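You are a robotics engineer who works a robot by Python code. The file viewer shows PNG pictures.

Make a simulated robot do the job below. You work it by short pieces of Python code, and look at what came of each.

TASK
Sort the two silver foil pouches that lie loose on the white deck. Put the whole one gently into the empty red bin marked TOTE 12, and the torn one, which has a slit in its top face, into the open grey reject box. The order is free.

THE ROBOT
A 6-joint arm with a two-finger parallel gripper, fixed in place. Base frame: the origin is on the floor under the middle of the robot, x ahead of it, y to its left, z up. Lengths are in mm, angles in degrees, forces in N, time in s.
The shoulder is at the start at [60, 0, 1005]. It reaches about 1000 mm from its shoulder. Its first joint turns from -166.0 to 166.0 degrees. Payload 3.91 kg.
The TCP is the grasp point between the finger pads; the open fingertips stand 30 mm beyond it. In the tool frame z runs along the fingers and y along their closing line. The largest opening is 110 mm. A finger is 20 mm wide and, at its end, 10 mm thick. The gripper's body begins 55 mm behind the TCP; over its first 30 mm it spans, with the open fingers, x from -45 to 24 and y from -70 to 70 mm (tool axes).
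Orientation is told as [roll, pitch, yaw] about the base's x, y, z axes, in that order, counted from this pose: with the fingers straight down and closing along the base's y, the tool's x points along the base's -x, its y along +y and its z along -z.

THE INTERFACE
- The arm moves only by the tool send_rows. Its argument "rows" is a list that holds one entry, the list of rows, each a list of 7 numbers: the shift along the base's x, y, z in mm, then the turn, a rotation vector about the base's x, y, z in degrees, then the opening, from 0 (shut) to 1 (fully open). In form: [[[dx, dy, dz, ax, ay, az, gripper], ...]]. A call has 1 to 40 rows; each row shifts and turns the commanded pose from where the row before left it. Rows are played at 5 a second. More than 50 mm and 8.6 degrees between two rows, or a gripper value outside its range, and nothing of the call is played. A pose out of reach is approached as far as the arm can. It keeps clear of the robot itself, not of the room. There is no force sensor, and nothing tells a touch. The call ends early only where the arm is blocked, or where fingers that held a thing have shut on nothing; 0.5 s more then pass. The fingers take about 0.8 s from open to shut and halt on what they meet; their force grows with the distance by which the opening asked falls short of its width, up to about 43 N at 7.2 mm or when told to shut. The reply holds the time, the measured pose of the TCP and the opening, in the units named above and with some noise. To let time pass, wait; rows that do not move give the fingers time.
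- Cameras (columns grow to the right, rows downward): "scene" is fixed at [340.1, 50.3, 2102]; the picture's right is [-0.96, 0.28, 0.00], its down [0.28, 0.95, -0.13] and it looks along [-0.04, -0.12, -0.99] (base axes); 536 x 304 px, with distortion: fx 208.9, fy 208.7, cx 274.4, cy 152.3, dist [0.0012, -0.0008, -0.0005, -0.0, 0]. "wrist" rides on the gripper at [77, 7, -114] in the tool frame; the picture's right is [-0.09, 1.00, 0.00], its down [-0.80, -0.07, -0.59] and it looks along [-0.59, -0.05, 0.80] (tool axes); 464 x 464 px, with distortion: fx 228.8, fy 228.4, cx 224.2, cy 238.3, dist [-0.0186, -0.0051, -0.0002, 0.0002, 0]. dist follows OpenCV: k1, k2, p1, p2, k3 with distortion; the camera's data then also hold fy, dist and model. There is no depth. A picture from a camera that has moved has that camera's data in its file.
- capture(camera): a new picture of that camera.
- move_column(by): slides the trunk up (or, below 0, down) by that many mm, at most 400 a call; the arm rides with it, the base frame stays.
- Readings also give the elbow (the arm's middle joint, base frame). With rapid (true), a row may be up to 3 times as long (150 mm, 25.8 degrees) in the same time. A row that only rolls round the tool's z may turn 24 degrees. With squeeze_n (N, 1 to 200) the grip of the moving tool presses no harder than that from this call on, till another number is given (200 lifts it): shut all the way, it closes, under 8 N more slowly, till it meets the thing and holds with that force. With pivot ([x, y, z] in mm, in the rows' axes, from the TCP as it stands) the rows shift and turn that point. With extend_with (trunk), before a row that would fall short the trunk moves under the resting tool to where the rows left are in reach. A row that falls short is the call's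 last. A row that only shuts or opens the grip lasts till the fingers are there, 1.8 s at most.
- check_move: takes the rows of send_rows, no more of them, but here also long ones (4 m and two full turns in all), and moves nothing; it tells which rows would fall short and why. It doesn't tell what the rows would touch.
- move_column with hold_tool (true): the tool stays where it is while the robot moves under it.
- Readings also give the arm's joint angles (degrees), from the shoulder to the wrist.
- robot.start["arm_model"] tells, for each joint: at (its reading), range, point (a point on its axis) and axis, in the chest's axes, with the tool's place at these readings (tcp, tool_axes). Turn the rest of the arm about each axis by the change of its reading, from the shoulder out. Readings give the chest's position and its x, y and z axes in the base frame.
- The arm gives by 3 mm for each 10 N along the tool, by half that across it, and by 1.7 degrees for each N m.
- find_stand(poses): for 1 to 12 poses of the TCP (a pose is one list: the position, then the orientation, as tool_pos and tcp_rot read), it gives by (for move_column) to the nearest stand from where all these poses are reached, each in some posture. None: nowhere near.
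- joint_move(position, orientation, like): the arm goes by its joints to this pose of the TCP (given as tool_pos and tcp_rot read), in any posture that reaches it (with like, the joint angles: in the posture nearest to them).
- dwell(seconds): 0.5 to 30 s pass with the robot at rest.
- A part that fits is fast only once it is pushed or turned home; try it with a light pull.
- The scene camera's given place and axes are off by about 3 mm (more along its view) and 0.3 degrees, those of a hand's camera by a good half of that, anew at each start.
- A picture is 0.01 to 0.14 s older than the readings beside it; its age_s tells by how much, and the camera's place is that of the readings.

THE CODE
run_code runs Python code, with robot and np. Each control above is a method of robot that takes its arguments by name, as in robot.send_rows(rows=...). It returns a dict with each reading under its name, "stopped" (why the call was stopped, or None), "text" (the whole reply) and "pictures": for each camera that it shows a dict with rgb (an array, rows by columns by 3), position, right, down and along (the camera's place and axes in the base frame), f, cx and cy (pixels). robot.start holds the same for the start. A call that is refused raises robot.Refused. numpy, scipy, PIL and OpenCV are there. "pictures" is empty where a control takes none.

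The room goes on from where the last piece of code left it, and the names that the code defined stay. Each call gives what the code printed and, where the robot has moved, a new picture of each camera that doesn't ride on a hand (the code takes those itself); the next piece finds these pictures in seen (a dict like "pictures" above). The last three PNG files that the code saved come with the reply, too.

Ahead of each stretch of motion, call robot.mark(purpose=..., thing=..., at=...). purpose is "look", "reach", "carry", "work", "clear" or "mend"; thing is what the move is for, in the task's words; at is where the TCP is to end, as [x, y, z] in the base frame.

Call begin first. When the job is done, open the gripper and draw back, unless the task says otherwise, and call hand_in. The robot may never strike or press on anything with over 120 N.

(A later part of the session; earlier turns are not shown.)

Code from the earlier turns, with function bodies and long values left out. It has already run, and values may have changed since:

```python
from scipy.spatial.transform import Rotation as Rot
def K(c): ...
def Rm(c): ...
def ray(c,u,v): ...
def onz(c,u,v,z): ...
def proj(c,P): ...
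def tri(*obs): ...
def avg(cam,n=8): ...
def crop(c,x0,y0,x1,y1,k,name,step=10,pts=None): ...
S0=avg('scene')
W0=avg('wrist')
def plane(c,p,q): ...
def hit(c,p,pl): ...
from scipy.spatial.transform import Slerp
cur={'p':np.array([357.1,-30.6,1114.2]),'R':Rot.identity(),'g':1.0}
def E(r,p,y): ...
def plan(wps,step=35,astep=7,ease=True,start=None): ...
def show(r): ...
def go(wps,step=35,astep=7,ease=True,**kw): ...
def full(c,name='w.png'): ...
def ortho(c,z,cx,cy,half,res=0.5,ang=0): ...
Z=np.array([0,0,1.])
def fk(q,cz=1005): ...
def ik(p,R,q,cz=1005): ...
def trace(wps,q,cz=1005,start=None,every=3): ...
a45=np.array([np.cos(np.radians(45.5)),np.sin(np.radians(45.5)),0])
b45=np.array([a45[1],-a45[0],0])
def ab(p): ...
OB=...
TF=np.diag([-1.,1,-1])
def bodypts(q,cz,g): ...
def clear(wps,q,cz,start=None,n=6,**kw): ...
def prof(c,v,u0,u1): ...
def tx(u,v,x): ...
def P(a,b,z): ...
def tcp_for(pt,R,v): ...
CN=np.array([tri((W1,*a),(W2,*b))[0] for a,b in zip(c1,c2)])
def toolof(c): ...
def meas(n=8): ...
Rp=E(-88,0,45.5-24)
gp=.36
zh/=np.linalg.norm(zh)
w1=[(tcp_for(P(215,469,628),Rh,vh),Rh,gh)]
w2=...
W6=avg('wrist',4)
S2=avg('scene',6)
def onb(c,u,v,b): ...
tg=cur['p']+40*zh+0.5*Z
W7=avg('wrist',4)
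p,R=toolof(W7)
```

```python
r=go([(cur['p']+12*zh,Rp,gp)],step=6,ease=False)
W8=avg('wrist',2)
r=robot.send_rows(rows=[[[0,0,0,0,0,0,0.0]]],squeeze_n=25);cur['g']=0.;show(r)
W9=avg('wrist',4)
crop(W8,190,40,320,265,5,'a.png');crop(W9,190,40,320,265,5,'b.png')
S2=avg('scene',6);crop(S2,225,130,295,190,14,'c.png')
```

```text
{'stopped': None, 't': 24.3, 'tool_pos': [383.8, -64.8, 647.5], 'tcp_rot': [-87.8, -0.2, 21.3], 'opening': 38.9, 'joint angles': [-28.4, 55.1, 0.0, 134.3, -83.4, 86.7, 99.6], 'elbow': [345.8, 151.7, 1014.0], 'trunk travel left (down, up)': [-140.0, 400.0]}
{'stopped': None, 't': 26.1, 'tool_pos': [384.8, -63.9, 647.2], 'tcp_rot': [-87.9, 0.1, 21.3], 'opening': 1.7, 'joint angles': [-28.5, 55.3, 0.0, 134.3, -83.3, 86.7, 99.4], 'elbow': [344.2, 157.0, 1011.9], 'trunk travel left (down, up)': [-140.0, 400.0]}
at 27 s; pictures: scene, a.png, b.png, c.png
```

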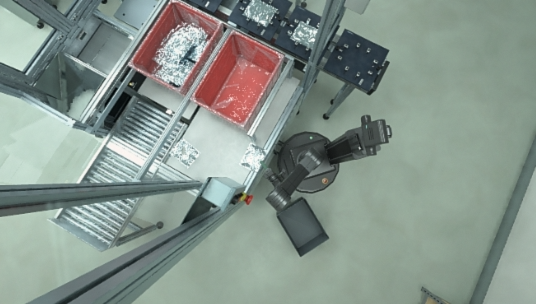

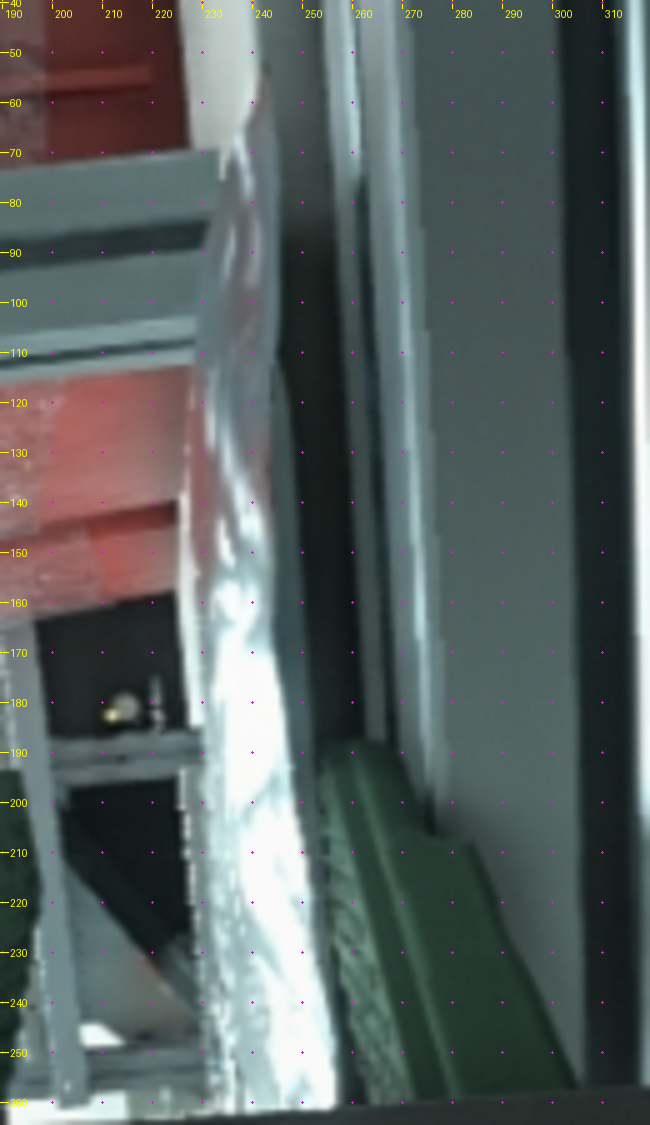

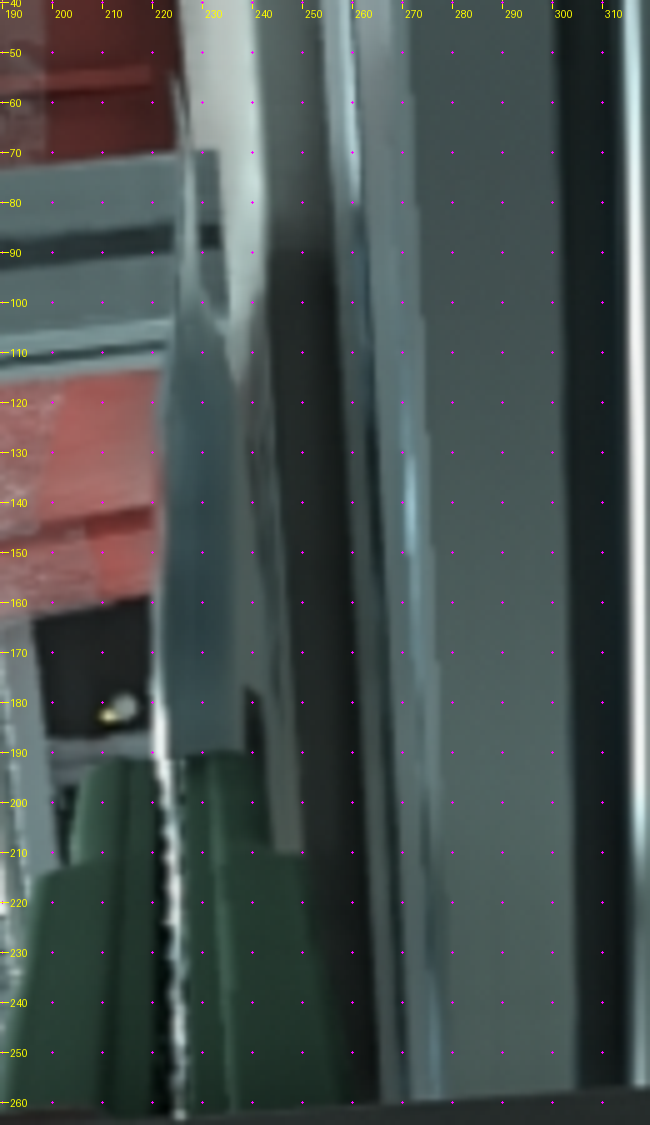

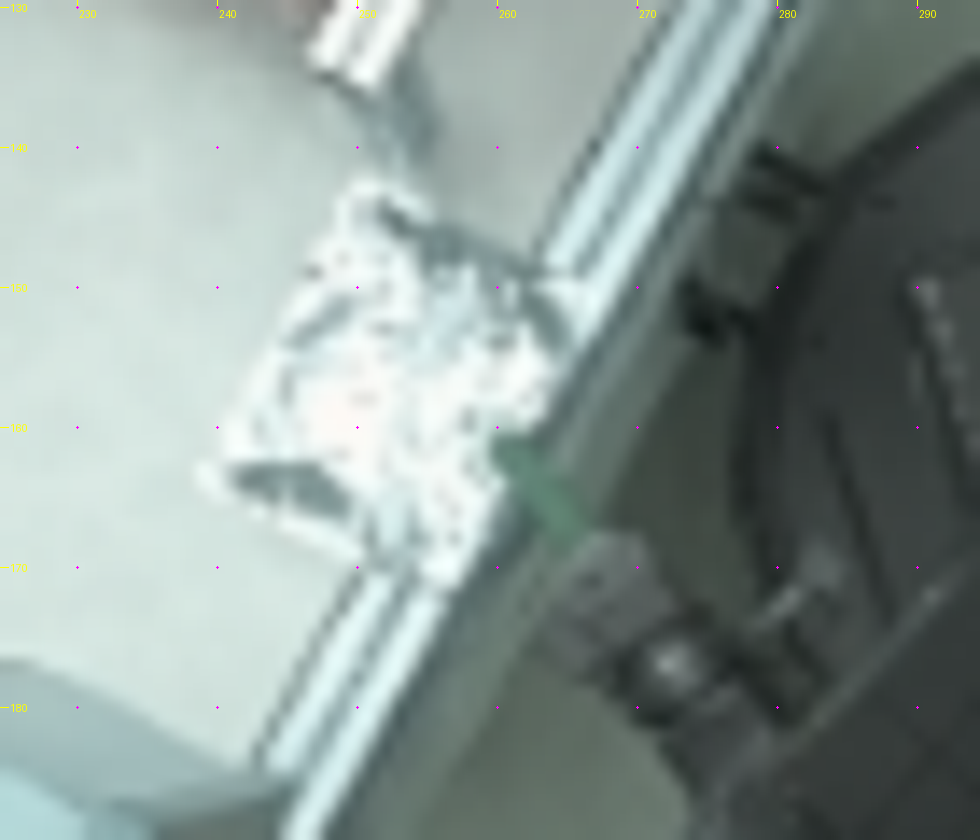

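```python
Rrel=E(-90,0,45.5).inv()*Rp
pc=CN-54*b45;pc[:,2]=[640,640,646,646]
PCT=np.array([TF@Rp.inv().apply(x-cur['p']) for x in pc]);print(PCT.round())
OB['binfloor']=[(-447,92),(520,900),(600,631)]
OB['binN']=[(-447,92),(512,542),(612,864)];OB['binF']=[(-447,92),(872,905),(612,864)];OB['binL']=[(55,95),(515,905),(612,864)];OB['binR']=[(-450,-405),(515,905),(612,864)]
def mind(q,cz,g,pouch=True,skip=()):
    pts=bodypts(q,cz,g);p,R,_=fk(q,cz)
    if pouch: pts+= [('pouch',p+R.apply(TF@v),0) for v in PCT]
    U=ab(np.array([x[1] for x in pts]));rad=np.array([x[2] for x in pts]);ks=list(OB);BX=np.array([OB[k] for k in ks])
    D=np.linalg.norm(np.maximum(0,np.maximum(BX[None,:,:,0]-U[:,None],U[:,None]-BX[None,:,:,1])),axis=2)-rad[:,None]
    for i,x in enumerate(pts):
        for j,k in enumerate(ks):
            if x[0] in('fing','pouch','hand') and k in('deck','binfloor'): D[i,j]=999
    i,j=np.unravel_index(D.argmin(),D.shape);return round(D[i,j]),pts[i][0],ks[j]
import itertools,time
t0=time.time();res=[]
for phi in (35,42,50):
  for yaw in (-30,-10,10):
    R=E(-(90-phi),0,yaw)*Rrel
    for cz in (850,950,1025):
      best=None;q=np.array([55,60,0,60,-70,50,40.])
      for a_,b_ in itertools.product((-240,-180),(720,750,780)):
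        p=tcp_for(P(a_,b_,636),R,[0,35,30]);q,c=ik(p,R,q,cz)
        if c>1 or q[3]<25: q=np.array([55,60,0,60,-70,50,40.]);continue
        m=mind(q,cz,.45)
        if best is None or m[0]>best[0][0]: best=(m,a_,b_,q.round().tolist())
      print(phi,yaw,cz,best)
print(time.time()-t0)
```

```text
[[  32.    1.  172.]
 [-131.    3.  105.]
 [ -74.    2.  -23.]
 [  84.   -0.   44.]]
35 -30 850 ((-41, 'fore', 'binN'), -180, 720, [46.0, 81.0, 0.0, 38.0, -55.0, 84.0, 15.0])
35 -30 950 ((-29, 'fore', 'binN'), -180, 720, [46.0, 91.0, -0.0, 32.0, -55.0, 82.0, 19.0])
35 -30 1025 None
35 -10 850 ((-41, 'fore', 'binN'), -180, 750, [46.0, 76.0, -0.0, 50.0, -65.0, 66.0, 13.0])
35 -10 950 ((-24, 'fore', 'binL'), -180, 750, [46.0, 87.0, 0.0, 45.0, -67.0, 64.0, 18.0])
35 -10 1025 ((-22, 'fore', 'binN'), -240, 750, [51.0, 96.0, 0.0, 36.0, -70.0, 60.0, 17.0])
35 10 850 ((-40, 'fore', 'binN'), -180, 750, [49.0, 70.0, -0.0, 67.0, -84.0, 47.0, 19.0])
35 10 950 ((-34, 'fore', 'binN'), -240, 750, [55.0, 81.0, 0.0, 61.0, -94.0, 42.0, 26.0])
35 10 1025 ((-27, 'fore', 'binN'), -180, 780, [49.0, 92.0, 0.0, 49.0, -88.0, 46.0, 24.0])
42 -30 850 ((-34, 'fore', 'binN'), -180, 720, [47.0, 81.0, 0.0, 35.0, -48.0, 84.0, 9.0])
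42 -30 950 ((-20, 'fore', 'binN'), -180, 720, [47.0, 91.0, -0.0, 30.0, -49.0, 81.0, 12.0])
42 -30 1025 None
42 -10 850 ((-35, 'fore', 'binN'), -180, 750, [47.0, 77.0, -0.0, 46.0, -57.0, 67.0, 3.0])
42 -10 950 ((-17, 'fore', 'binL'), -180, 750, [47.0, 86.0, 0.0, 41.0, -59.0, 64.0, 8.0])
42 -10 1025 ((-12, 'fore', 'binN'), -180, 720, [47.0, 91.0, -0.0, 46.0, -63.0, 59.0, 17.0])
42 10 850 ((-33, 'fore', 'binN'), -180, 750, [49.0, 70.0, -0.0, 63.0, -71.0, 47.0, 4.0])
42 10 950 ((-19, 'fore', 'binN'), -180, 750, [49.0, 80.0, -0.0, 59.0, -78.0, 44.0, 13.0])
42 10 1025 ((-15, 'fore', 'binN'), -180, 750, [50.0, 88.0, 0.0, 54.0, -81.0, 44.0, 18.0])
50 -30 850 ((-31, 'fore', 'binN'), -180, 720, [48.0, 81.0, -0.0, 31.0, -41.0, 86.0, 1.0])
50 -30 950 ((-11, 'fore', 'binN'), -180, 720, [48.0, 90.0, 0.0, 27.0, -42.0, 82.0, 4.0])
50 -30 1025 None
50 -10 850 ((-20, 'fore', 'binN'), -240, 720, [53.0, 75.0, 0.0, 46.0, -50.0, 64.0, -8.0])
50 -10 950 ((-5, 'fore', 'binN'), -180, 720, [48.0, 83.0, -0.0, 46.0, -52.0, 62.0, 2.0])
50 -10 1025 ((2, 'fore', 'binN'), -180, 720, [48.0, 91.0, -0.0, 41.0, -53.0, 60.0, 4.0])
50 10 850 ((-21, 'fore', 'binN'), -180, 780, [48.0, 75.0, 0.0, 46.0, -53.0, 53.0, -18.0])
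50 10 950 ((-5, 'fore', 'binN'), -180, 780, [48.0, 84.0, 0.0, 43.0, -57.0, 50.0, -11.0])
50 10 1025 ((1, 'fore', 'binN'), -180, 750, [49.0, 89.0, 0.0, 48.0, -65.0, 44.0, -1.0])
4.531122922897339
at 27 s; pictures: none, as the robot has not moved
```

```python
NT=(PCT[2]+PCT[3])/2;print(NT)
def layseq(F,yaw,phi,o=90,zend=24):
    R=E(-(90-phi),0,yaw)*Rrel;h=np.array([np.sin(np.radians(yaw)),-np.cos(np.radians(yaw)),0])
    N=lambda ps:F-139*(np.cos(np.radians(ps))*h-np.sin(np.radians(ps))*Z)
    out=[(tcp_for(N(phi+3),R,NT),R,0.)]
    pe=np.degrees(np.arcsin(zend/139))
    for s_ in (.25,.5,.75,1):
        oo=o*min(1,s_*1.6);out.append((tcp_for(N(phi+3+(pe-phi-3)*s_),R,NT+[0,oo/2,0]),R,oo/110))
    out.append((out[-1][0]-28*h,R,o/110))
    return out
for phi in (55,65,75,85):
  for cz in (725,825,925):
    best=None
    for yaw in (0,25,45):
      for a_,b_ in itertools.product((-230,-170,-110),(780,815,850)):
        sq=layseq(P(a_,b_,633),yaw,phi);q=np.array([50,60,0,60,-40,60,-30.]);ms=[]
        for p,R,g in (sq[0],sq[-2],sq[-1]):
            q,c=ik(p,R,q,cz)
            ms.append((-999,) if (c>1 or q[3]<25 or abs(q[5])>112) else mind(q,cz,g,pouch=g==0))
        m=min(ms)
        if best is None or m[0]>best[0][0]: best=(m,yaw,a_,b_,q.round().tolist())
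    print(phi,cz,best)
```

```text
[ 4.9699817   0.75108646 10.8369078 ]
55 725 ((-40, 'fore', 'binN'), 25, -170, 850, [45.0, 52.0, 0.0, 67.0, -48.0, 49.0, -33.0])
55 825 ((-20, 'fore', 'binN'), 25, -230, 850, [51.0, 61.0, -0.0, 69.0, -57.0, 38.0, -25.0])
55 925 ((-19, 'fore', 'binN'), 25, -230, 850, [52.0, 71.0, -0.0, 69.0, -69.0, 33.0, -11.0])
65 725 ((-28, 'fore', 'binN'), 45, -230, 850, [56.0, 53.0, 0.0, 62.0, -30.0, 42.0, -77.0])
65 825 ((-10, 'fore', 'binN'), 25, -230, 850, [50.0, 64.0, 0.0, 59.0, -40.0, 49.0, -45.0])
65 925 ((0, 'hand', 'binF'), 25, -230, 850, [51.0, 73.0, -0.0, 59.0, -46.0, 42.0, -36.0])
75 725 ((-25, 'fore', 'binN'), 25, -230, 780, [51.0, 52.0, 0.0, 63.0, -30.0, 62.0, -59.0])
75 825 ((-3, 'fore', 'binN'), 45, -170, 850, [50.0, 63.0, -0.0, 60.0, -32.0, 47.0, -71.0])
75 925 ((2, 'hand', 'binF'), 25, -230, 815, [51.0, 73.0, 0.0, 58.0, -36.0, 49.0, -49.0])
85 725 ((-999,), 0, -230, 780, [49.0, 107.0, -0.0, -55.0, -30.0, 138.0, -69.0])
85 825 ((-13, 'fore', 'binN'), 45, -170, 780, [50.0, 59.0, 0.0, 69.0, -31.0, 51.0, -75.0])
85 925 ((-2, 'fore', 'binN'), 45, -230, 780, [56.0, 70.0, -0.0, 65.0, -35.0, 43.0, -74.0])
at 27 s; pictures: none, as the robot has not moved
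```

```python
t0=time.time()
def evalseq(F,yaw,phi,cz,o=70):
    sq=layseq(F,yaw,phi,o);q=np.array([50,70,0,60,-30,60,-yaw-30.]);ms=[];qs=[]
    for p,R,g in (sq[0],sq[2],sq[-1]):
        q,c=ik(p,R,q,cz);qs.append(q.round().tolist())
        if (c>1 or q[3]<25 or abs(q[5])>112): return (-999,),qs
        ms.append(mind(q,cz,g,pouch=g==0))
    return min(ms),qs
for phi in (55,68):
  for cz in (825,950,1075):
    for yaw in (-45,-20,0,20):
      best=None
      for a_,b_ in itertools.product((-290,-230,-170),(680,730,780,820)):
        m,qs=evalseq(P(a_,b_,633),yaw,phi,cz)
        if best is None or m[0]>best[0][0]: best=(m,a_,b_,qs[0])
      print(phi,cz,yaw,best)
print(time.time()-t0)
```

```text
55 825 -45 ((-23, 'fore', 'binN'), -290, 680, [52.0, 73.0, -0.0, 29.0, -33.0, 100.0, 1.0])
55 825 -20 ((-17, 'fore', 'binN'), -290, 730, [51.0, 66.0, 0.0, 44.0, -40.0, 80.0, -12.0])
55 825 0 ((-21, 'fore', 'binN'), -290, 820, [52.0, 70.0, 0.0, 37.0, -42.0, 70.0, -30.0])
55 825 20 ((-39, 'fore', 'binN'), -290, 820, [55.0, 61.0, -0.0, 54.0, -44.0, 48.0, -41.0])
55 950 -45 ((-1, 'fore', 'binL'), -290, 680, [52.0, 81.0, -0.0, 31.0, -33.0, 91.0, 7.0])
55 950 -20 ((-8, 'fore', 'binL'), -290, 730, [51.0, 75.0, 0.0, 46.0, -42.0, 71.0, -5.0])
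55 950 0 ((0, 'pouch', 'binF'), -290, 820, [52.0, 79.0, -0.0, 39.0, -45.0, 62.0, -22.0])
55 950 20 ((-30, 'fore', 'binN'), -170, 820, [46.0, 69.0, 0.0, 62.0, -56.0, 44.0, -17.0])
55 1075 -45 ((-999,), -290, 680, [52.0, 94.0, 0.0, 23.0, -33.0, 87.0, 10.0])
55 1075 -20 ((-4, 'fore', 'binN'), -290, 680, [52.0, 82.0, 0.0, 56.0, -48.0, 59.0, 8.0])
55 1075 0 ((0, 'pouch', 'binF'), -290, 820, [52.0, 91.0, 0.0, 32.0, -48.0, 57.0, -17.0])
55 1075 20 ((-21, 'fore', 'binN'), -230, 820, [52.0, 83.0, 0.0, 56.0, -65.0, 37.0, -11.0])
68 825 -45 ((-20, 'fore', 'binL'), -230, 680, [52.0, 71.0, -0.0, 25.0, -22.0, 106.0, -4.0])
68 825 -20 ((-5, 'fore', 'binN'), -290, 680, [56.0, 63.0, 0.0, 43.0, -29.0, 84.0, -25.0])
68 825 0 ((-6, 'fore', 'binN'), -290, 780, [55.0, 72.0, 0.0, 25.0, -31.0, 83.0, -46.0])
68 825 20 ((-10, 'fore', 'binN'), -230, 820, [51.0, 68.0, -0.0, 34.0, -31.0, 71.0, -58.0])
68 950 -45 ((-19, 'fore', 'binL'), -230, 680, [52.0, 79.0, -0.0, 29.0, -21.0, 95.0, 0.0])
68 950 -20 ((20, 'fore', 'binL'), -290, 730, [55.0, 79.0, -0.0, 29.0, -29.0, 83.0, -23.0])
68 950 0 ((19, 'fore', 'binN'), -290, 780, [55.0, 79.0, -0.0, 30.0, -32.0, 72.0, -39.0])
68 950 20 ((9, 'fore', 'binN'), -230, 820, [51.0, 76.0, 0.0, 38.0, -34.0, 60.0, -51.0])
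68 1075 -45 ((-999,), -290, 680, [57.0, 94.0, -0.0, 17.0, -23.0, 91.0, -3.0])
68 1075 -20 ((16, 'cam', 'binN'), -290, 680, [56.0, 83.0, -0.0, 44.0, -32.0, 67.0, -14.0])
68 1075 0 ((29, 'fore', 'binN'), -290, 780, [55.0, 91.0, 0.0, 25.0, -34.0, 67.0, -35.0])
68 1075 20 ((13, 'pouch', 'binF'), -290, 820, [56.0, 90.0, -0.0, 28.0, -35.0, 55.0, -52.0])
10.966763496398926
at 27 s; pictures: none, as the robot has not moved
```

```python
from scipy.optimize import minimize
def evalseq(F,yaw,phi,cz,o=70):
    sq=layseq(F,yaw,phi,o);q=np.array([50,75,0,45,-35,65,-yaw-30.]);ms=[];qs=[]
    for p,R,g in (sq[0],sq[2],sq[-1]):
        q,c=ik(p,R,q,cz);qs.append(q.round().tolist())
        if (c>1 or q[3]<9 or abs(q[5])>112): return (-999,),qs
        ms.append(mind(q,cz,g,pouch=g==0))
    return min(ms),qs
rng=np.random.default_rng(0);t0=time.time()
for phi in (55,63,70):
  for cz in (900,1000):
    x=np.array([-270,760,-5.]);m,qs=evalseq(P(x[0],x[1],633),x[2],phi,cz)
    for it in range(170):
        y=x+rng.normal(size=3)*[30,20,8]*(1 if it<100 else .4);m2,q2=evalseq(P(y[0],y[1],633),y[2],phi,cz)
        if m2[0]>=m[0]: x,m,qs=y,m2,q2
    print(phi,cz,x.round(),m,qs[0],qs[-1])
print(time.time()-t0)
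```

```text
55 900 [-316.  739.  -26.] (1, 'fore', 'binN') [53.0, 77.0, 0.0, 34.0, -39.0, 82.0, -9.0] [49.0, 78.0, -0.0, 44.0, -39.0, 75.0, 1.0]
55 1000 [-325.  765.  -22.] (15, 'fore', 'binN') [53.0, 88.0, -0.0, 25.0, -40.0, 78.0, -10.0] [49.0, 90.0, -0.0, 35.0, -41.0, 71.0, 0.0]
63 900 [-297.  745.  -23.] (10, 'fore', 'binN') [54.0, 78.0, -0.0, 26.0, -33.0, 87.0, -20.0] [49.0, 78.0, 0.0, 42.0, -32.0, 76.0, -7.0]
63 1000 [-312.  727.  -20.] (24, 'fore', 'binN') [55.0, 82.0, -0.0, 35.0, -35.0, 74.0, -16.0] [50.0, 84.0, 0.0, 47.0, -36.0, 65.0, -4.0]
70 900 [-280.  692.  -34.] (17, 'fore', 'binN') [56.0, 75.0, 0.0, 28.0, -24.0, 94.0, -15.0] [49.0, 77.0, 0.0, 42.0, -22.0, 82.0, -3.0]
70 1000 [-289.  757.   -8.] (30, 'fore', 'binN') [55.0, 84.0, 0.0, 27.0, -30.0, 76.0, -33.0] [50.0, 83.0, 0.0, 48.0, -33.0, 61.0, -18.0]
35.65035581588745
at 27 s; pictures: none, as the robot has not moved
```

```python
Fb=P(-300,735,633);yawb=-18;phib=65
sq=layseq(Fb,yawb,phib,70)
robot.mark(purpose='carry',thing='whole silver foil pouch',at=sq[0][0].round().tolist())
r=go([(cur['p']+8*a45-14*b45+40*Z,Rp,0.)],step=15)
Wa=avg('wrist',3);full(Wa)
for cz in (725,850,1000): print(mind(np.array(r['joint angles']),cz,0))
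```

```text
{'stopped': None, 't': 28.4, 'tool_pos': [381.4, -47.2, 687.3], 'tcp_rot': [-87.8, 0.2, 21.4], 'opening': 1.7, 'joint angles': [-32.7, 47.0, 0.0, 134.7, -78.7, 87.5, 91.5], 'elbow': [295.7, 151.9, 1053.3], 'trunk travel left (down, up)': [-140.0, 400.0]}
(17, 'pouch', 'post1')
(17, 'pouch', 'post1')
(65, 'pouch', 'ctrl')
at 29 s; pictures: scene, w.png
```

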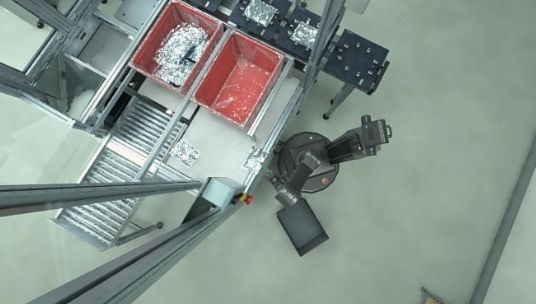

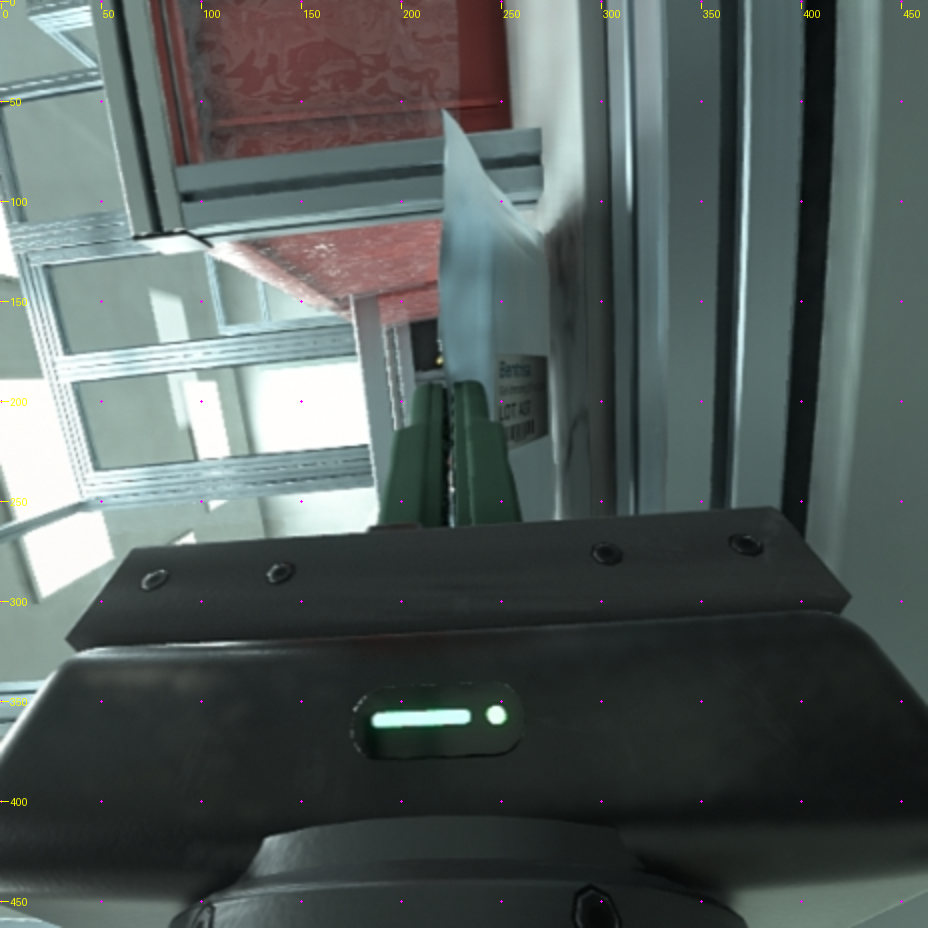

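```python
crop(Wa,190,40,320,265,5,'a.png')
S2=avg('scene',6);crop(S2,225,130,295,190,14,'c.png')
def ona(c,u,v,a):
    o,d=ray(c,u,v);return ab(o+d*(a-o@a45)/(d@a45)).round(1)
print([ona(Wa,u,v,137).tolist() for u,v in [(220.5,53.5),(230,63),(236,75),(243,88),(256,102),(271,116)]])
```

```text
[[137.0, 309.2, 680.8], [137.0, 319.9, 675.4], [137.0, 335.3, 671.1], [137.0, 356.3, 664.9], [137.0, 387.9, 651.1], [137.0, 434.0, 628.9]]
at 33 s; pictures: a.png, c.png
```

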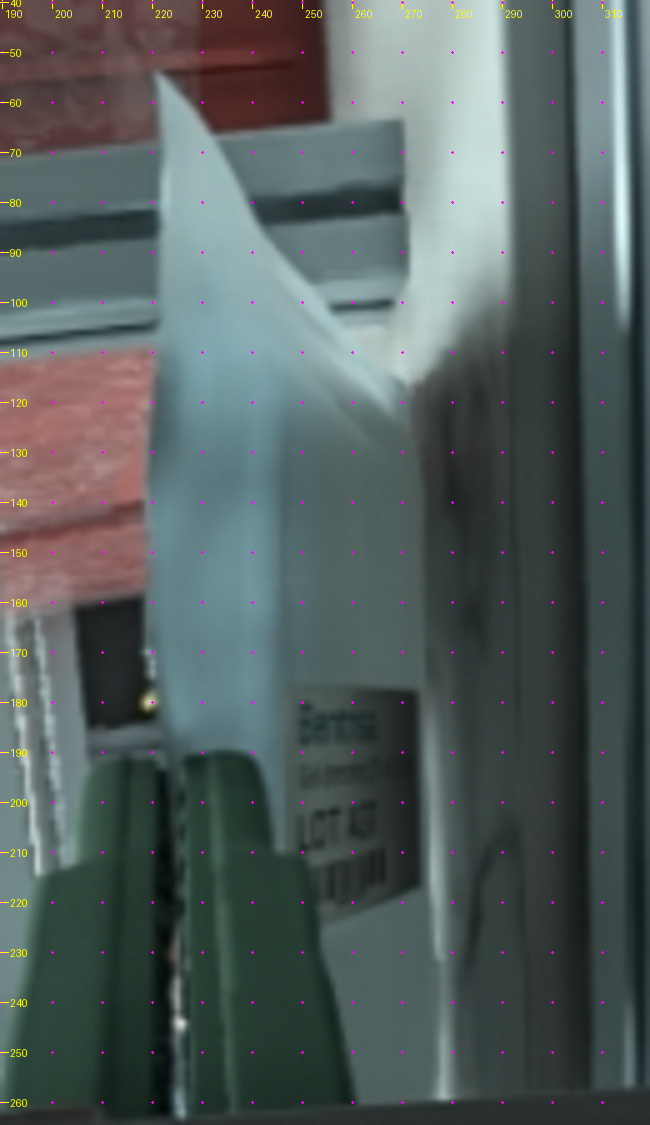

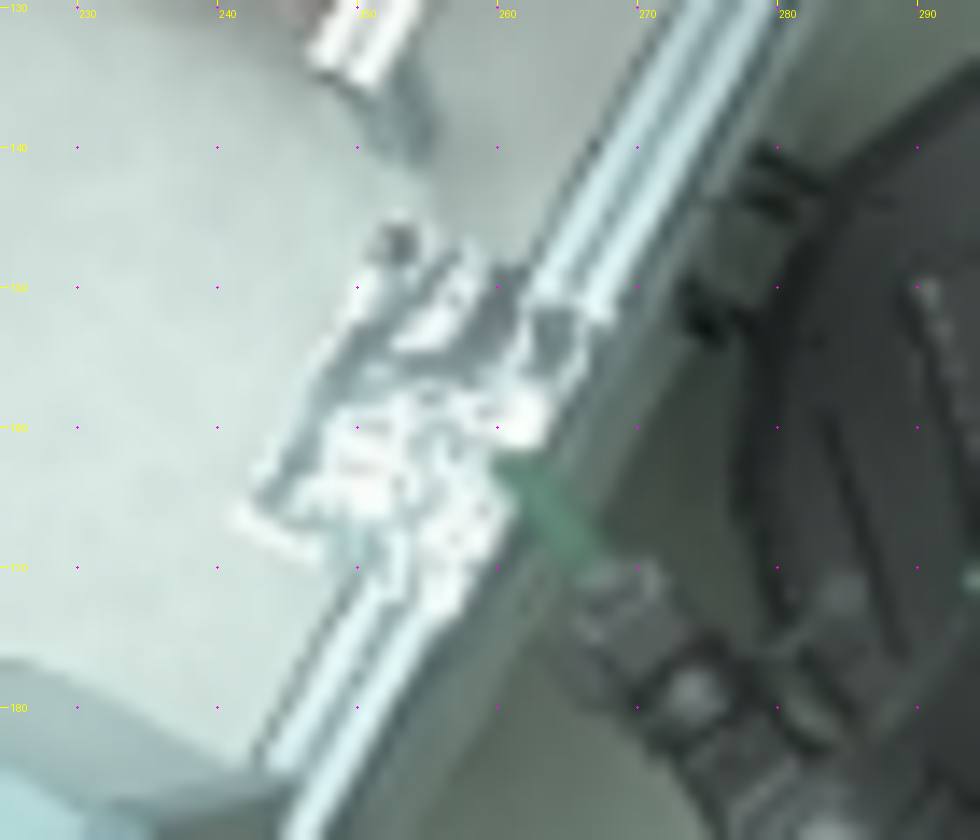

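```python
r=robot.move_column(by=275);show(r);cur['p']=cur['p']+[0,0,275];print(cur['p'],r['chest position'])
Wb=avg('wrist',2);full(Wb)
Rb=sq[0][1]
over=sq[0][0].copy();over[2]=1030;over=over-55*b45+45*a45
sl=Slerp([0,1],Rot.concatenate([Rp,Rb]))
wps=[(P(170,400,1040),sl(.25),0.),(P(20,560,1065),sl(.65),0.),(over,Rb,0.)]
print(ab(over),ab(sq[0][0]))
print(robot.check_move(rows=[plan(wps+sq[:1])])['text'])
q=clear(wps+sq[:1],r['joint angles'],1000,n=6);trace(wps+sq[:1],r['joint angles'],1000)
```

```text
{'stopped': None, 't': 39.4, 'tool_pos': [381.4, -48.8, 960.9], 'tcp_rot': [-87.8, 0.2, 21.4], 'opening': 1.7, 'joint angles': [-32.6, 47.0, 0.0, 134.7, -78.8, 87.5, 91.5], 'elbow': [297.8, 148.2, 1328.4], 'trunk travel left (down, up)': [-415.0, 125.0]}
[380.57068826 -47.70834345 962.12883155] [1.6, 1.0, 1000.1]
[-202.36096249  663.7388092  1030.        ] [-247.36096249  718.7388092   769.46882899]
every row is in reach
('wrist', 'ctrl') (57, [406.0, -200.0, 1045.0])
('wrist', 'estop') (59, [400.0, -137.0, 1024.0])
('hand', 'binF') (63, [339.0, -680.0, 769.0])
('fore', 'binF') (79, [339.0, -680.0, 769.0])
('fore', 'binN') (81, [339.0, -680.0, 769.0])
('wrist', 'binF') (82, [339.0, -680.0, 769.0])
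q end [ 55.  82.  -0.  32. -33.  75. -20.]
[383. -59. 970.] [-30.  44.   0. 135. -80.  86.  89.] 0.0 elb [ 289.  133. 1343.] wr [313. 133. 983.]
[ 400. -137. 1024.] [-12.  28.   0. 129. -82.  77.  67.] 0.0 elb [ 211.   33. 1405.] wr [ 364.   57. 1080.]
[ 408. -235. 1049.] [  6.  22.  -0. 118. -75.  66.  45.] 0.0 elb [ 177.  -12. 1417.] wr [ 411.  -54. 1145.]
[ 412. -337. 1060.] [ 21.  26.  -0. 102. -59.  63.  20.] 0.0 elb [ 195.  -52. 1408.] wr [ 452. -186. 1192.]
[ 393. -436. 1056.] [ 34.  34.   0.  85. -45.  67.   1.] 0.0 elb [ 224. -109. 1386.] wr [ 462. -321. 1211.]
[ 359. -533. 1042.] [ 45.  44.  -0.  66. -36.  76. -14.] 0.0 elb [ 247. -184. 1344.] wr [ 448. -456. 1209.]
[ 332. -615. 1009.] [ 52.  57.  -0.  46. -31.  87. -24.] 0.0 elb [ 264. -263. 1276.] wr [ 434. -572. 1182.]
[ 335. -642.  909.] [ 53.  66.   0.  44. -32.  80. -21.] 0.0 elb [ 282. -299. 1220.] wr [ 437. -599. 1082.]
[ 338. -669.  809.] [ 54.  77.   0.  37. -33.  76. -20.] 0.0 elb [ 297. -332. 1144.] wr [ 440. -626.  982.]
[ 339. -680.  769.] [ 55.  82.  -0.  32. -33.  75. -20.] 0.0 elb [ 301. -343. 1107.] wr [ 441. -637.  942.]
at 40 s; pictures: scene, w.png
```

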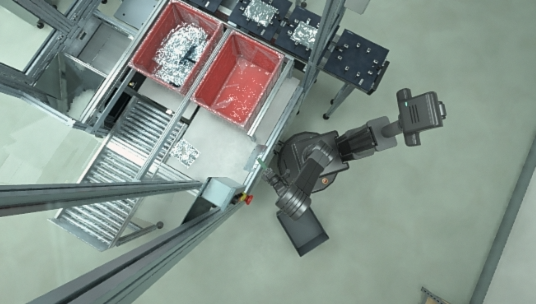

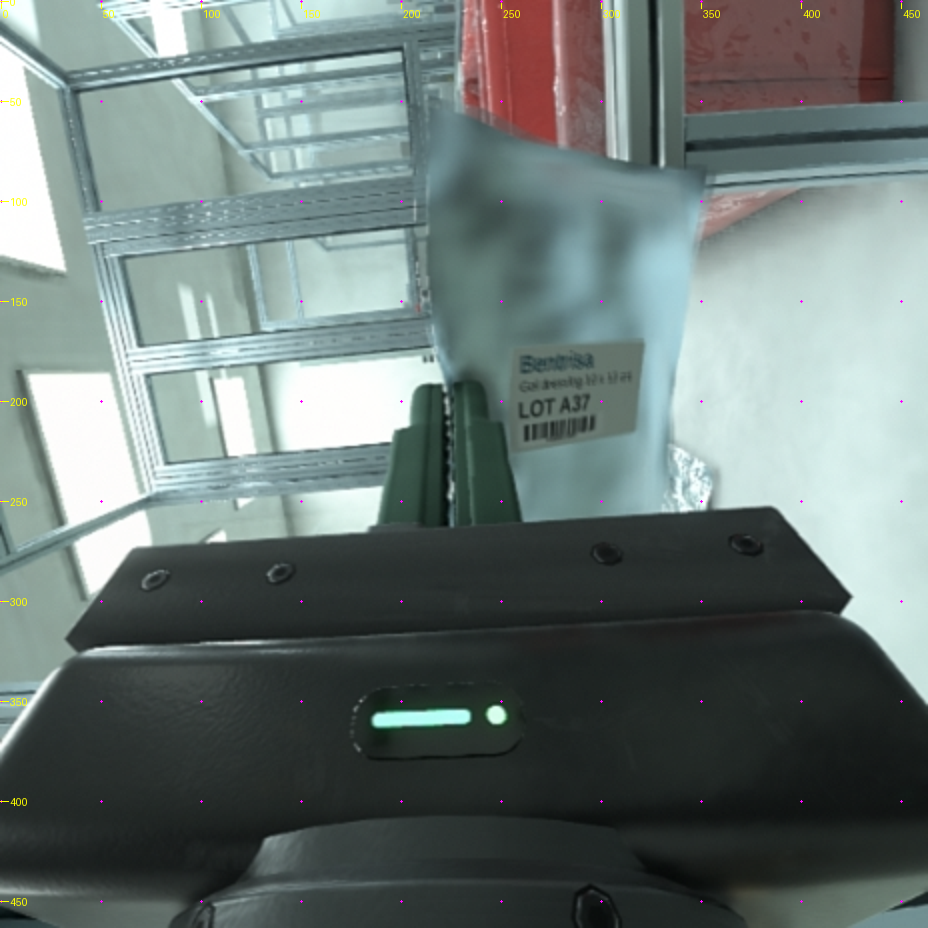

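```python
r=go(wps,step=30,astep=5);print(cur['p'])
Wc=avg('wrist',2);full(Wc)
S3=avg('scene',3);crop(S3,180,10,320,150,7,'c.png')
```

```text
{'stopped': None, 't': 48.8, 'tool_pos': [332.6, -609.1, 1028.8], 'tcp_rot': [-24.8, 21.6, -28.8], 'opening': 1.7, 'joint angles': [51.9, 54.9, 0.0, 45.8, -31.2, 88.9, -24.6], 'elbow': [258.6, -253.2, 1289.3], 'trunk travel left (down, up)': [-415.0, 125.0]}
[ 331.57533044 -609.55472783 1030.        ]
at 50 s; pictures: scene, w.png, c.png
```

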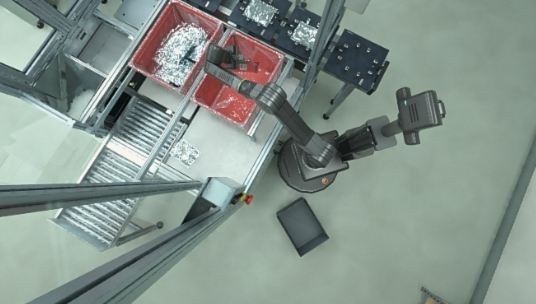

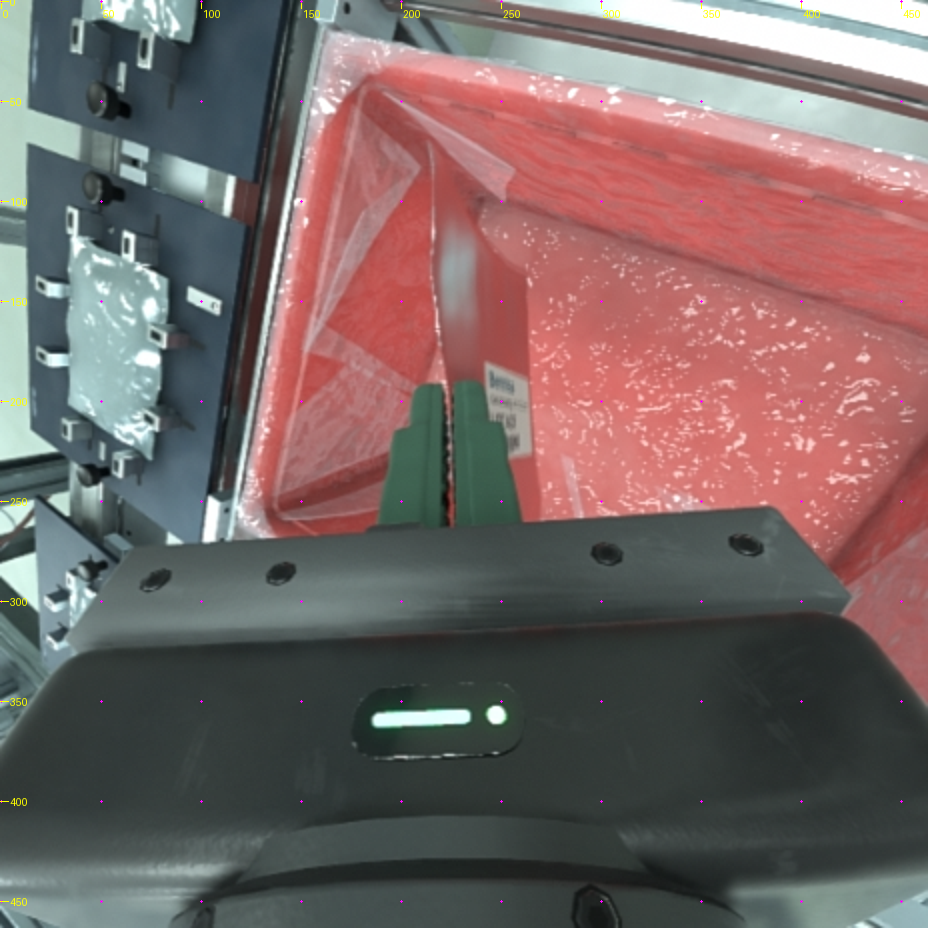

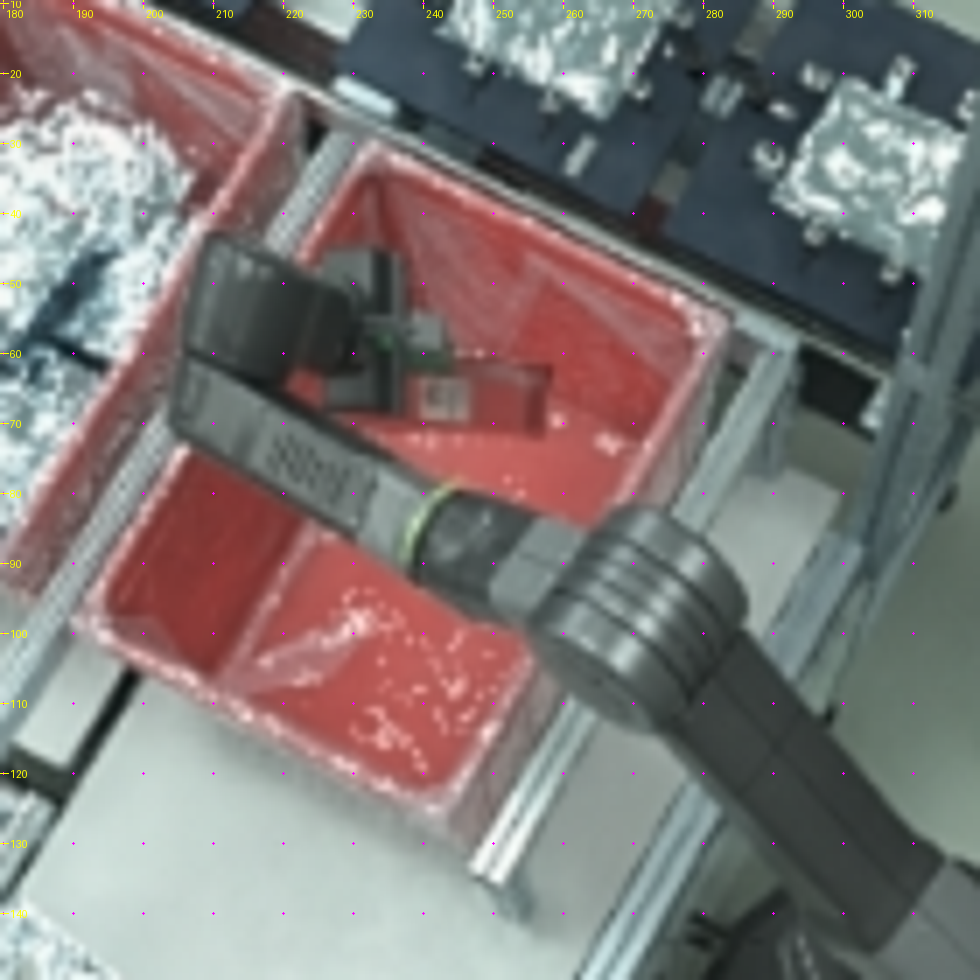

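```python
print('scene offset',proj(S0,CN[:3])-np.array([(243.7,138.5),(232,160.3),(249,169.5)]))
SC=dict(S0);SC['cx']=S0['cx']-1.9;SC['cy']=S0['cy']-0.9
for a,b in [((284,55),(163,14)),((232.5,29),(117,265))]:
    Pq,e=tri((SC,*a),(Wc,*b));print(ab(Pq).round(),e)
print('rim in',[ab(onz(Wc,*p,875)).round().tolist() for p in [(205,33),(330,58),(460,92),(152,100),(135,200)]])
print('floor',[ab(onz(Wc,*p,631)).round().tolist() for p in [(238,100),(460,167),(460,220),(414,283)]])
print('rim from W0',[ab(tri((SC,*a),(W0,*b))[0]).round() for a,b in [((242.5,125.5),(69,196)),((191.5,98.5),(25,298))]])
print('rim top from Wb',onb(Wb,279,30,515),'rail',onb(Wb,314,30,445),onb(Wb,342,30,445),'far rim',onb(Wb,230,20,890))
print('floor far',[ab(onz(SC,*p,631)).round().tolist() for p in [(238,57),(210,107)]])
crop(Wc,180,50,300,270,5,'a.png',pts=proj(Wc,[cur['p']+Rb.apply(TF@v) for v in PCT]))
print([tx(214,66,84),tx(263,133,32)])
```

```text
scene offset [[2.17735619 1.22119366]
 [1.11941224 0.67030219]
 [1.48607984 0.88289782]]
[-437.  503.  871.] [1.7, 1.7]
[-427.  873.  888.] [5.9, 5.9]
rim in [[-363.0, 516.0, 875.0], [-214.0, 515.0, 875.0], [-99.0, 517.0, 875.0], [-422.0, 603.0, 875.0], [-420.0, 751.0, 875.0]]
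floor [[-415.0, 535.0, 631.0], [14.0, 532.0, 631.0], [62.0, 609.0, 631.0], [65.0, 746.0, 631.0]]
rim from W0 [array([ 85., 512., 881.]), array([ 83., 872., 873.])]
rim top from Wb [ 10.7 515.  868.8] rail [ 53.7 445.  850.3] [ 55.7 445.  820.6] far rim [-240.3  890.   902.5]
floor far [[-400.0, 860.0, 631.0], [36.0, 850.0, 631.0]]
[array([ 84. ,  -5.6, 253. ]), array([32. , 35.7, 92.1])]
at 50 s; pictures: a.png
```

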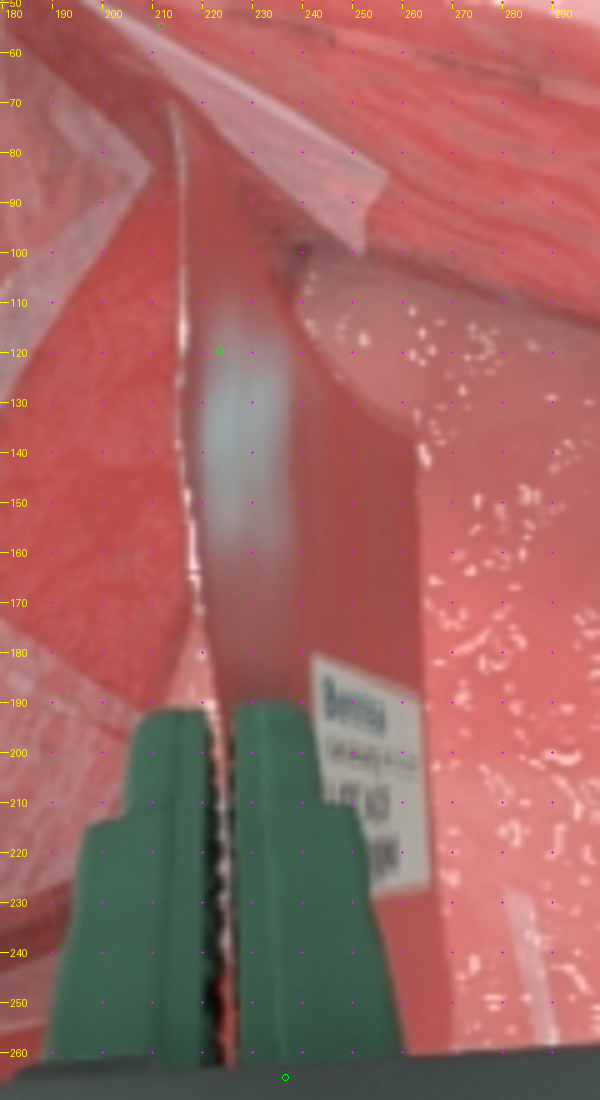

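```python
OB['binN']=[(-440,88),(500,524),(612,877)];OB['binF']=[(-440,88),(852,885),(612,877)];OB['binL']=[(60,90),(500,885),(612,877)];OB['binR']=[(-440,-408),(500,885),(612,877)]
OB['rail1']=[(-480,116),(440,478),(818,852)];OB['rail2']=[(-470,670),(885,930),(815,852)]
hb=np.array([np.sin(np.radians(yawb)),-np.cos(np.radians(yawb)),0])
def drape(F):
    d=[(tcp_for(F-s_*hb+z*Z,Rb,NT),Rb,0.) for s_,z in [(25,830),(30,775),(70,745),(105,705),(125,672)]]
    e=[(d[-1][0],Rb,.27),(d[-1][0]-22*hb+12*Z,Rb,.27)]
    return d,e
for a_ in (-330,-315,-300):
  for b_ in (700,715,730):
    d,e=drape(P(a_,b_,0));q=np.array(r['joint angles']);o=[]
    for p,R,g in d+e:
        q,c=ik(p,R,q,1000);o.append((mind(q,1000,g,pouch=False),round(q[3])))
    print(a_,b_,o[0],o[1],o[-3],o[-1])
```

```text
-330 700 ((79, 'hand', 'binF'), 36) ((68, 'hand', 'binF'), 37) ((23, 'fore', 'binN'), 53) ((28, 'fore', 'binN'), 58)
-330 715 ((64, 'hand', 'binF'), 30) ((53, 'hand', 'binF'), 31) ((22, 'fore', 'binN'), 49) ((33, 'fore', 'binN'), 54)
-330 730 ((50, 'hand', 'binF'), 23) ((39, 'hand', 'binF'), 24) ((23, 'fore', 'binN'), 44) ((32, 'fore', 'binN'), 49)
-315 700 ((79, 'hand', 'binF'), 38) ((68, 'hand', 'binF'), 39) ((24, 'fore', 'binN'), 54) ((28, 'fore', 'binN'), 58)
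-315 715 ((64, 'hand', 'binF'), 32) ((53, 'hand', 'binF'), 33) ((23, 'fore', 'binN'), 50) ((32, 'fore', 'binL'), 54)
-315 730 ((50, 'hand', 'binF'), 26) ((39, 'hand', 'binF'), 27) ((24, 'fore', 'binN'), 45) ((31, 'fore', 'binL'), 50)
-300 700 ((79, 'hand', 'binF'), 39) ((68, 'hand', 'binF'), 40) ((25, 'fore', 'binN'), 55) ((19, 'fore', 'binL'), 59)
-300 715 ((64, 'hand', 'binF'), 34) ((53, 'hand', 'binF'), 35) ((24, 'fore', 'binN'), 51) ((18, 'fore', 'binL'), 55)
-300 730 ((50, 'hand', 'binF'), 28) ((39, 'hand', 'binF'), 29) ((24, 'fore', 'binN'), 46) ((18, 'fore', 'binL'), 51)
at 50 s; pictures: none, as the robot has not moved
```

```python
d,e=drape(P(-315,715,0))
print(robot.check_move(rows=[plan(d+e)])['text'])
robot.mark(purpose='carry',thing='whole silver foil pouch',at=d[-1][0].round().tolist())
r=go(d[:3],step=20);print(cur['p'])
Wd=avg('wrist',1);full(Wd)
S3=avg('scene',2);crop(S3,190,20,300,130,9,'c.png')
```

```text
every row is in reach
{'stopped': None, 't': 54.2, 'tool_pos': [318.4, -658.0, 753.4], 'tcp_rot': [-24.9, 21.6, -28.8], 'opening': 1.7, 'joint angles': [55.3, 79.0, 0.0, 43.2, -34.3, 69.1, -15.6], 'elbow': [292.2, -341.8, 1130.0], 'trunk travel left (down, up)': [-415.0, 125.0]}
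[ 320.02511721 -659.82943668  752.59027321]
at 55 s; pictures: scene, w.png, c.png
```

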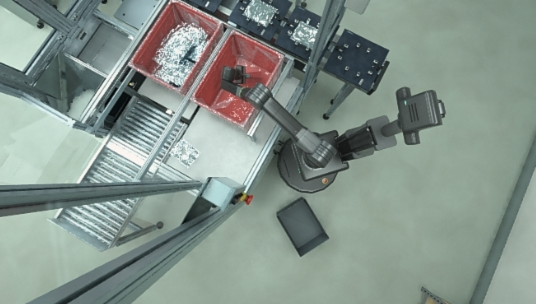

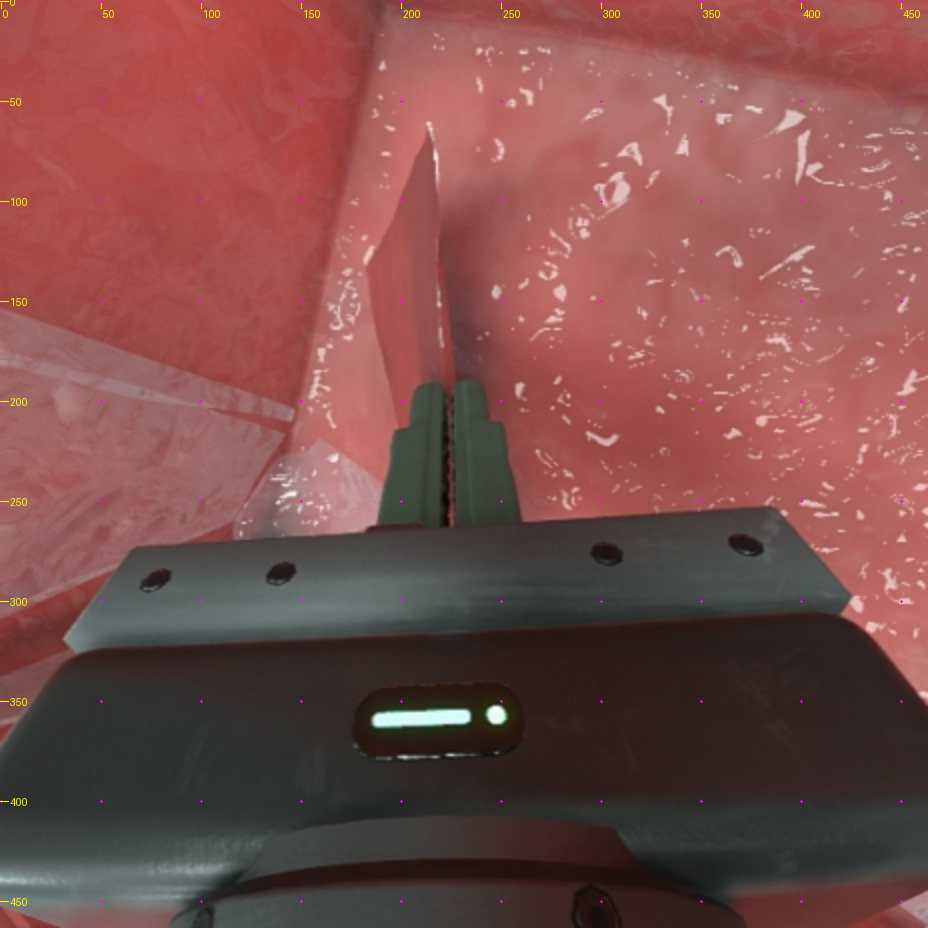

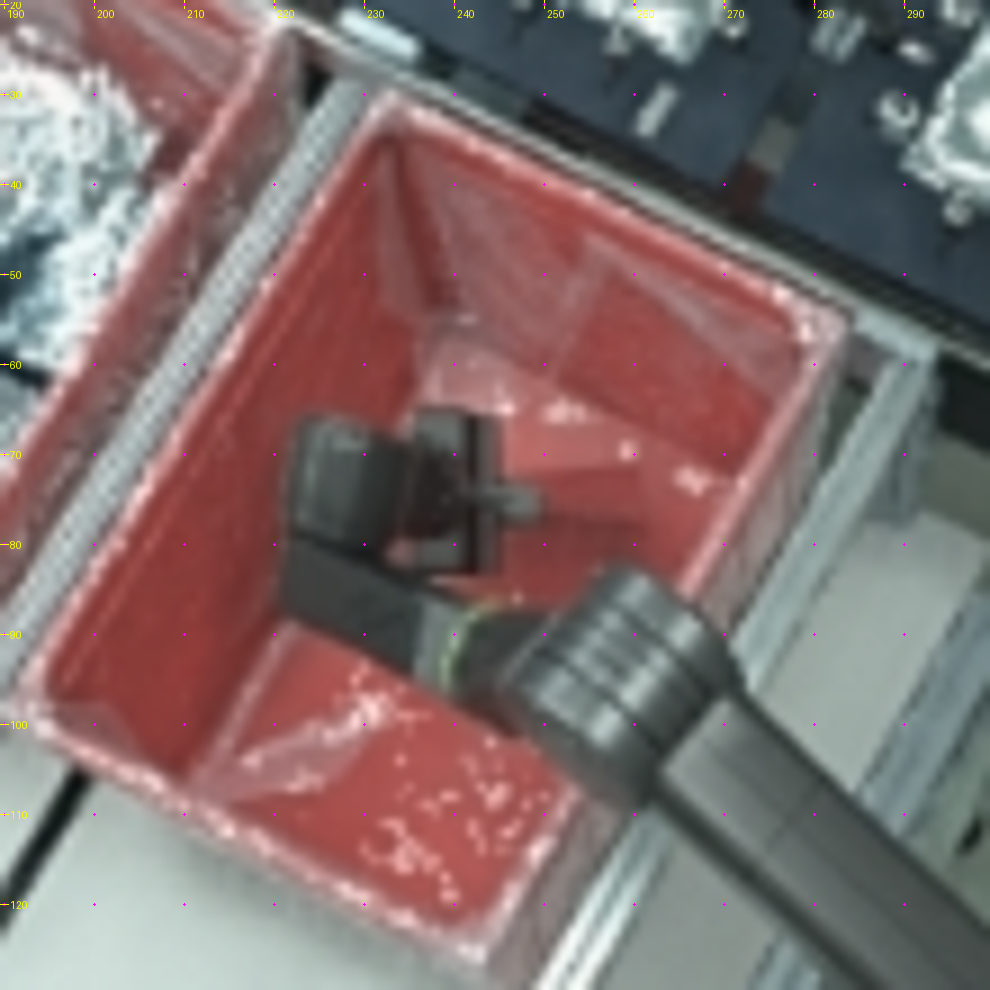

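```python
Pq,e_=tri((Wc,238,100),(Wd,189,8));print(ab(Pq),e_)
print([ab(onz(Wd,*p,631)).round().tolist() for p in [(189,8),(460,54),(147,208),(183,132)]])
fz=max(631,min(Pq[2],645));dz=fz-631;print(dz)
d2=[(p+dz*Z,R,g) for p,R,g in d[3:]]
r=go(d2,step=14);print(cur['p'])
We=avg('wrist',1);full(We)
S3=avg('scene',2);crop(S3,190,20,300,130,9,'c.png')
```

```text
[-417.53691799  531.86856658  621.6       ] [2.5, 2.5]
[[-408.0, 534.0, 631.0], [-162.0, 531.0, 631.0], [-408.0, 763.0, 631.0], [-378.0, 652.0, 631.0]]
0
{'stopped': None, 't': 60.1, 'tool_pos': [336.5, -606.9, 679.6], 'tcp_rot': [-24.9, 21.6, -28.8], 'opening': 1.7, 'joint angles': [51.6, 82.1, 0.0, 50.7, -35.9, 62.0, -6.2], 'elbow': [322.1, -328.0, 1106.6], 'trunk travel left (down, up)': [-415.0, 125.0]}
[ 337.0210519  -607.52132829  679.59027321]
at 61 s; pictures: scene, w.png, c.png
```

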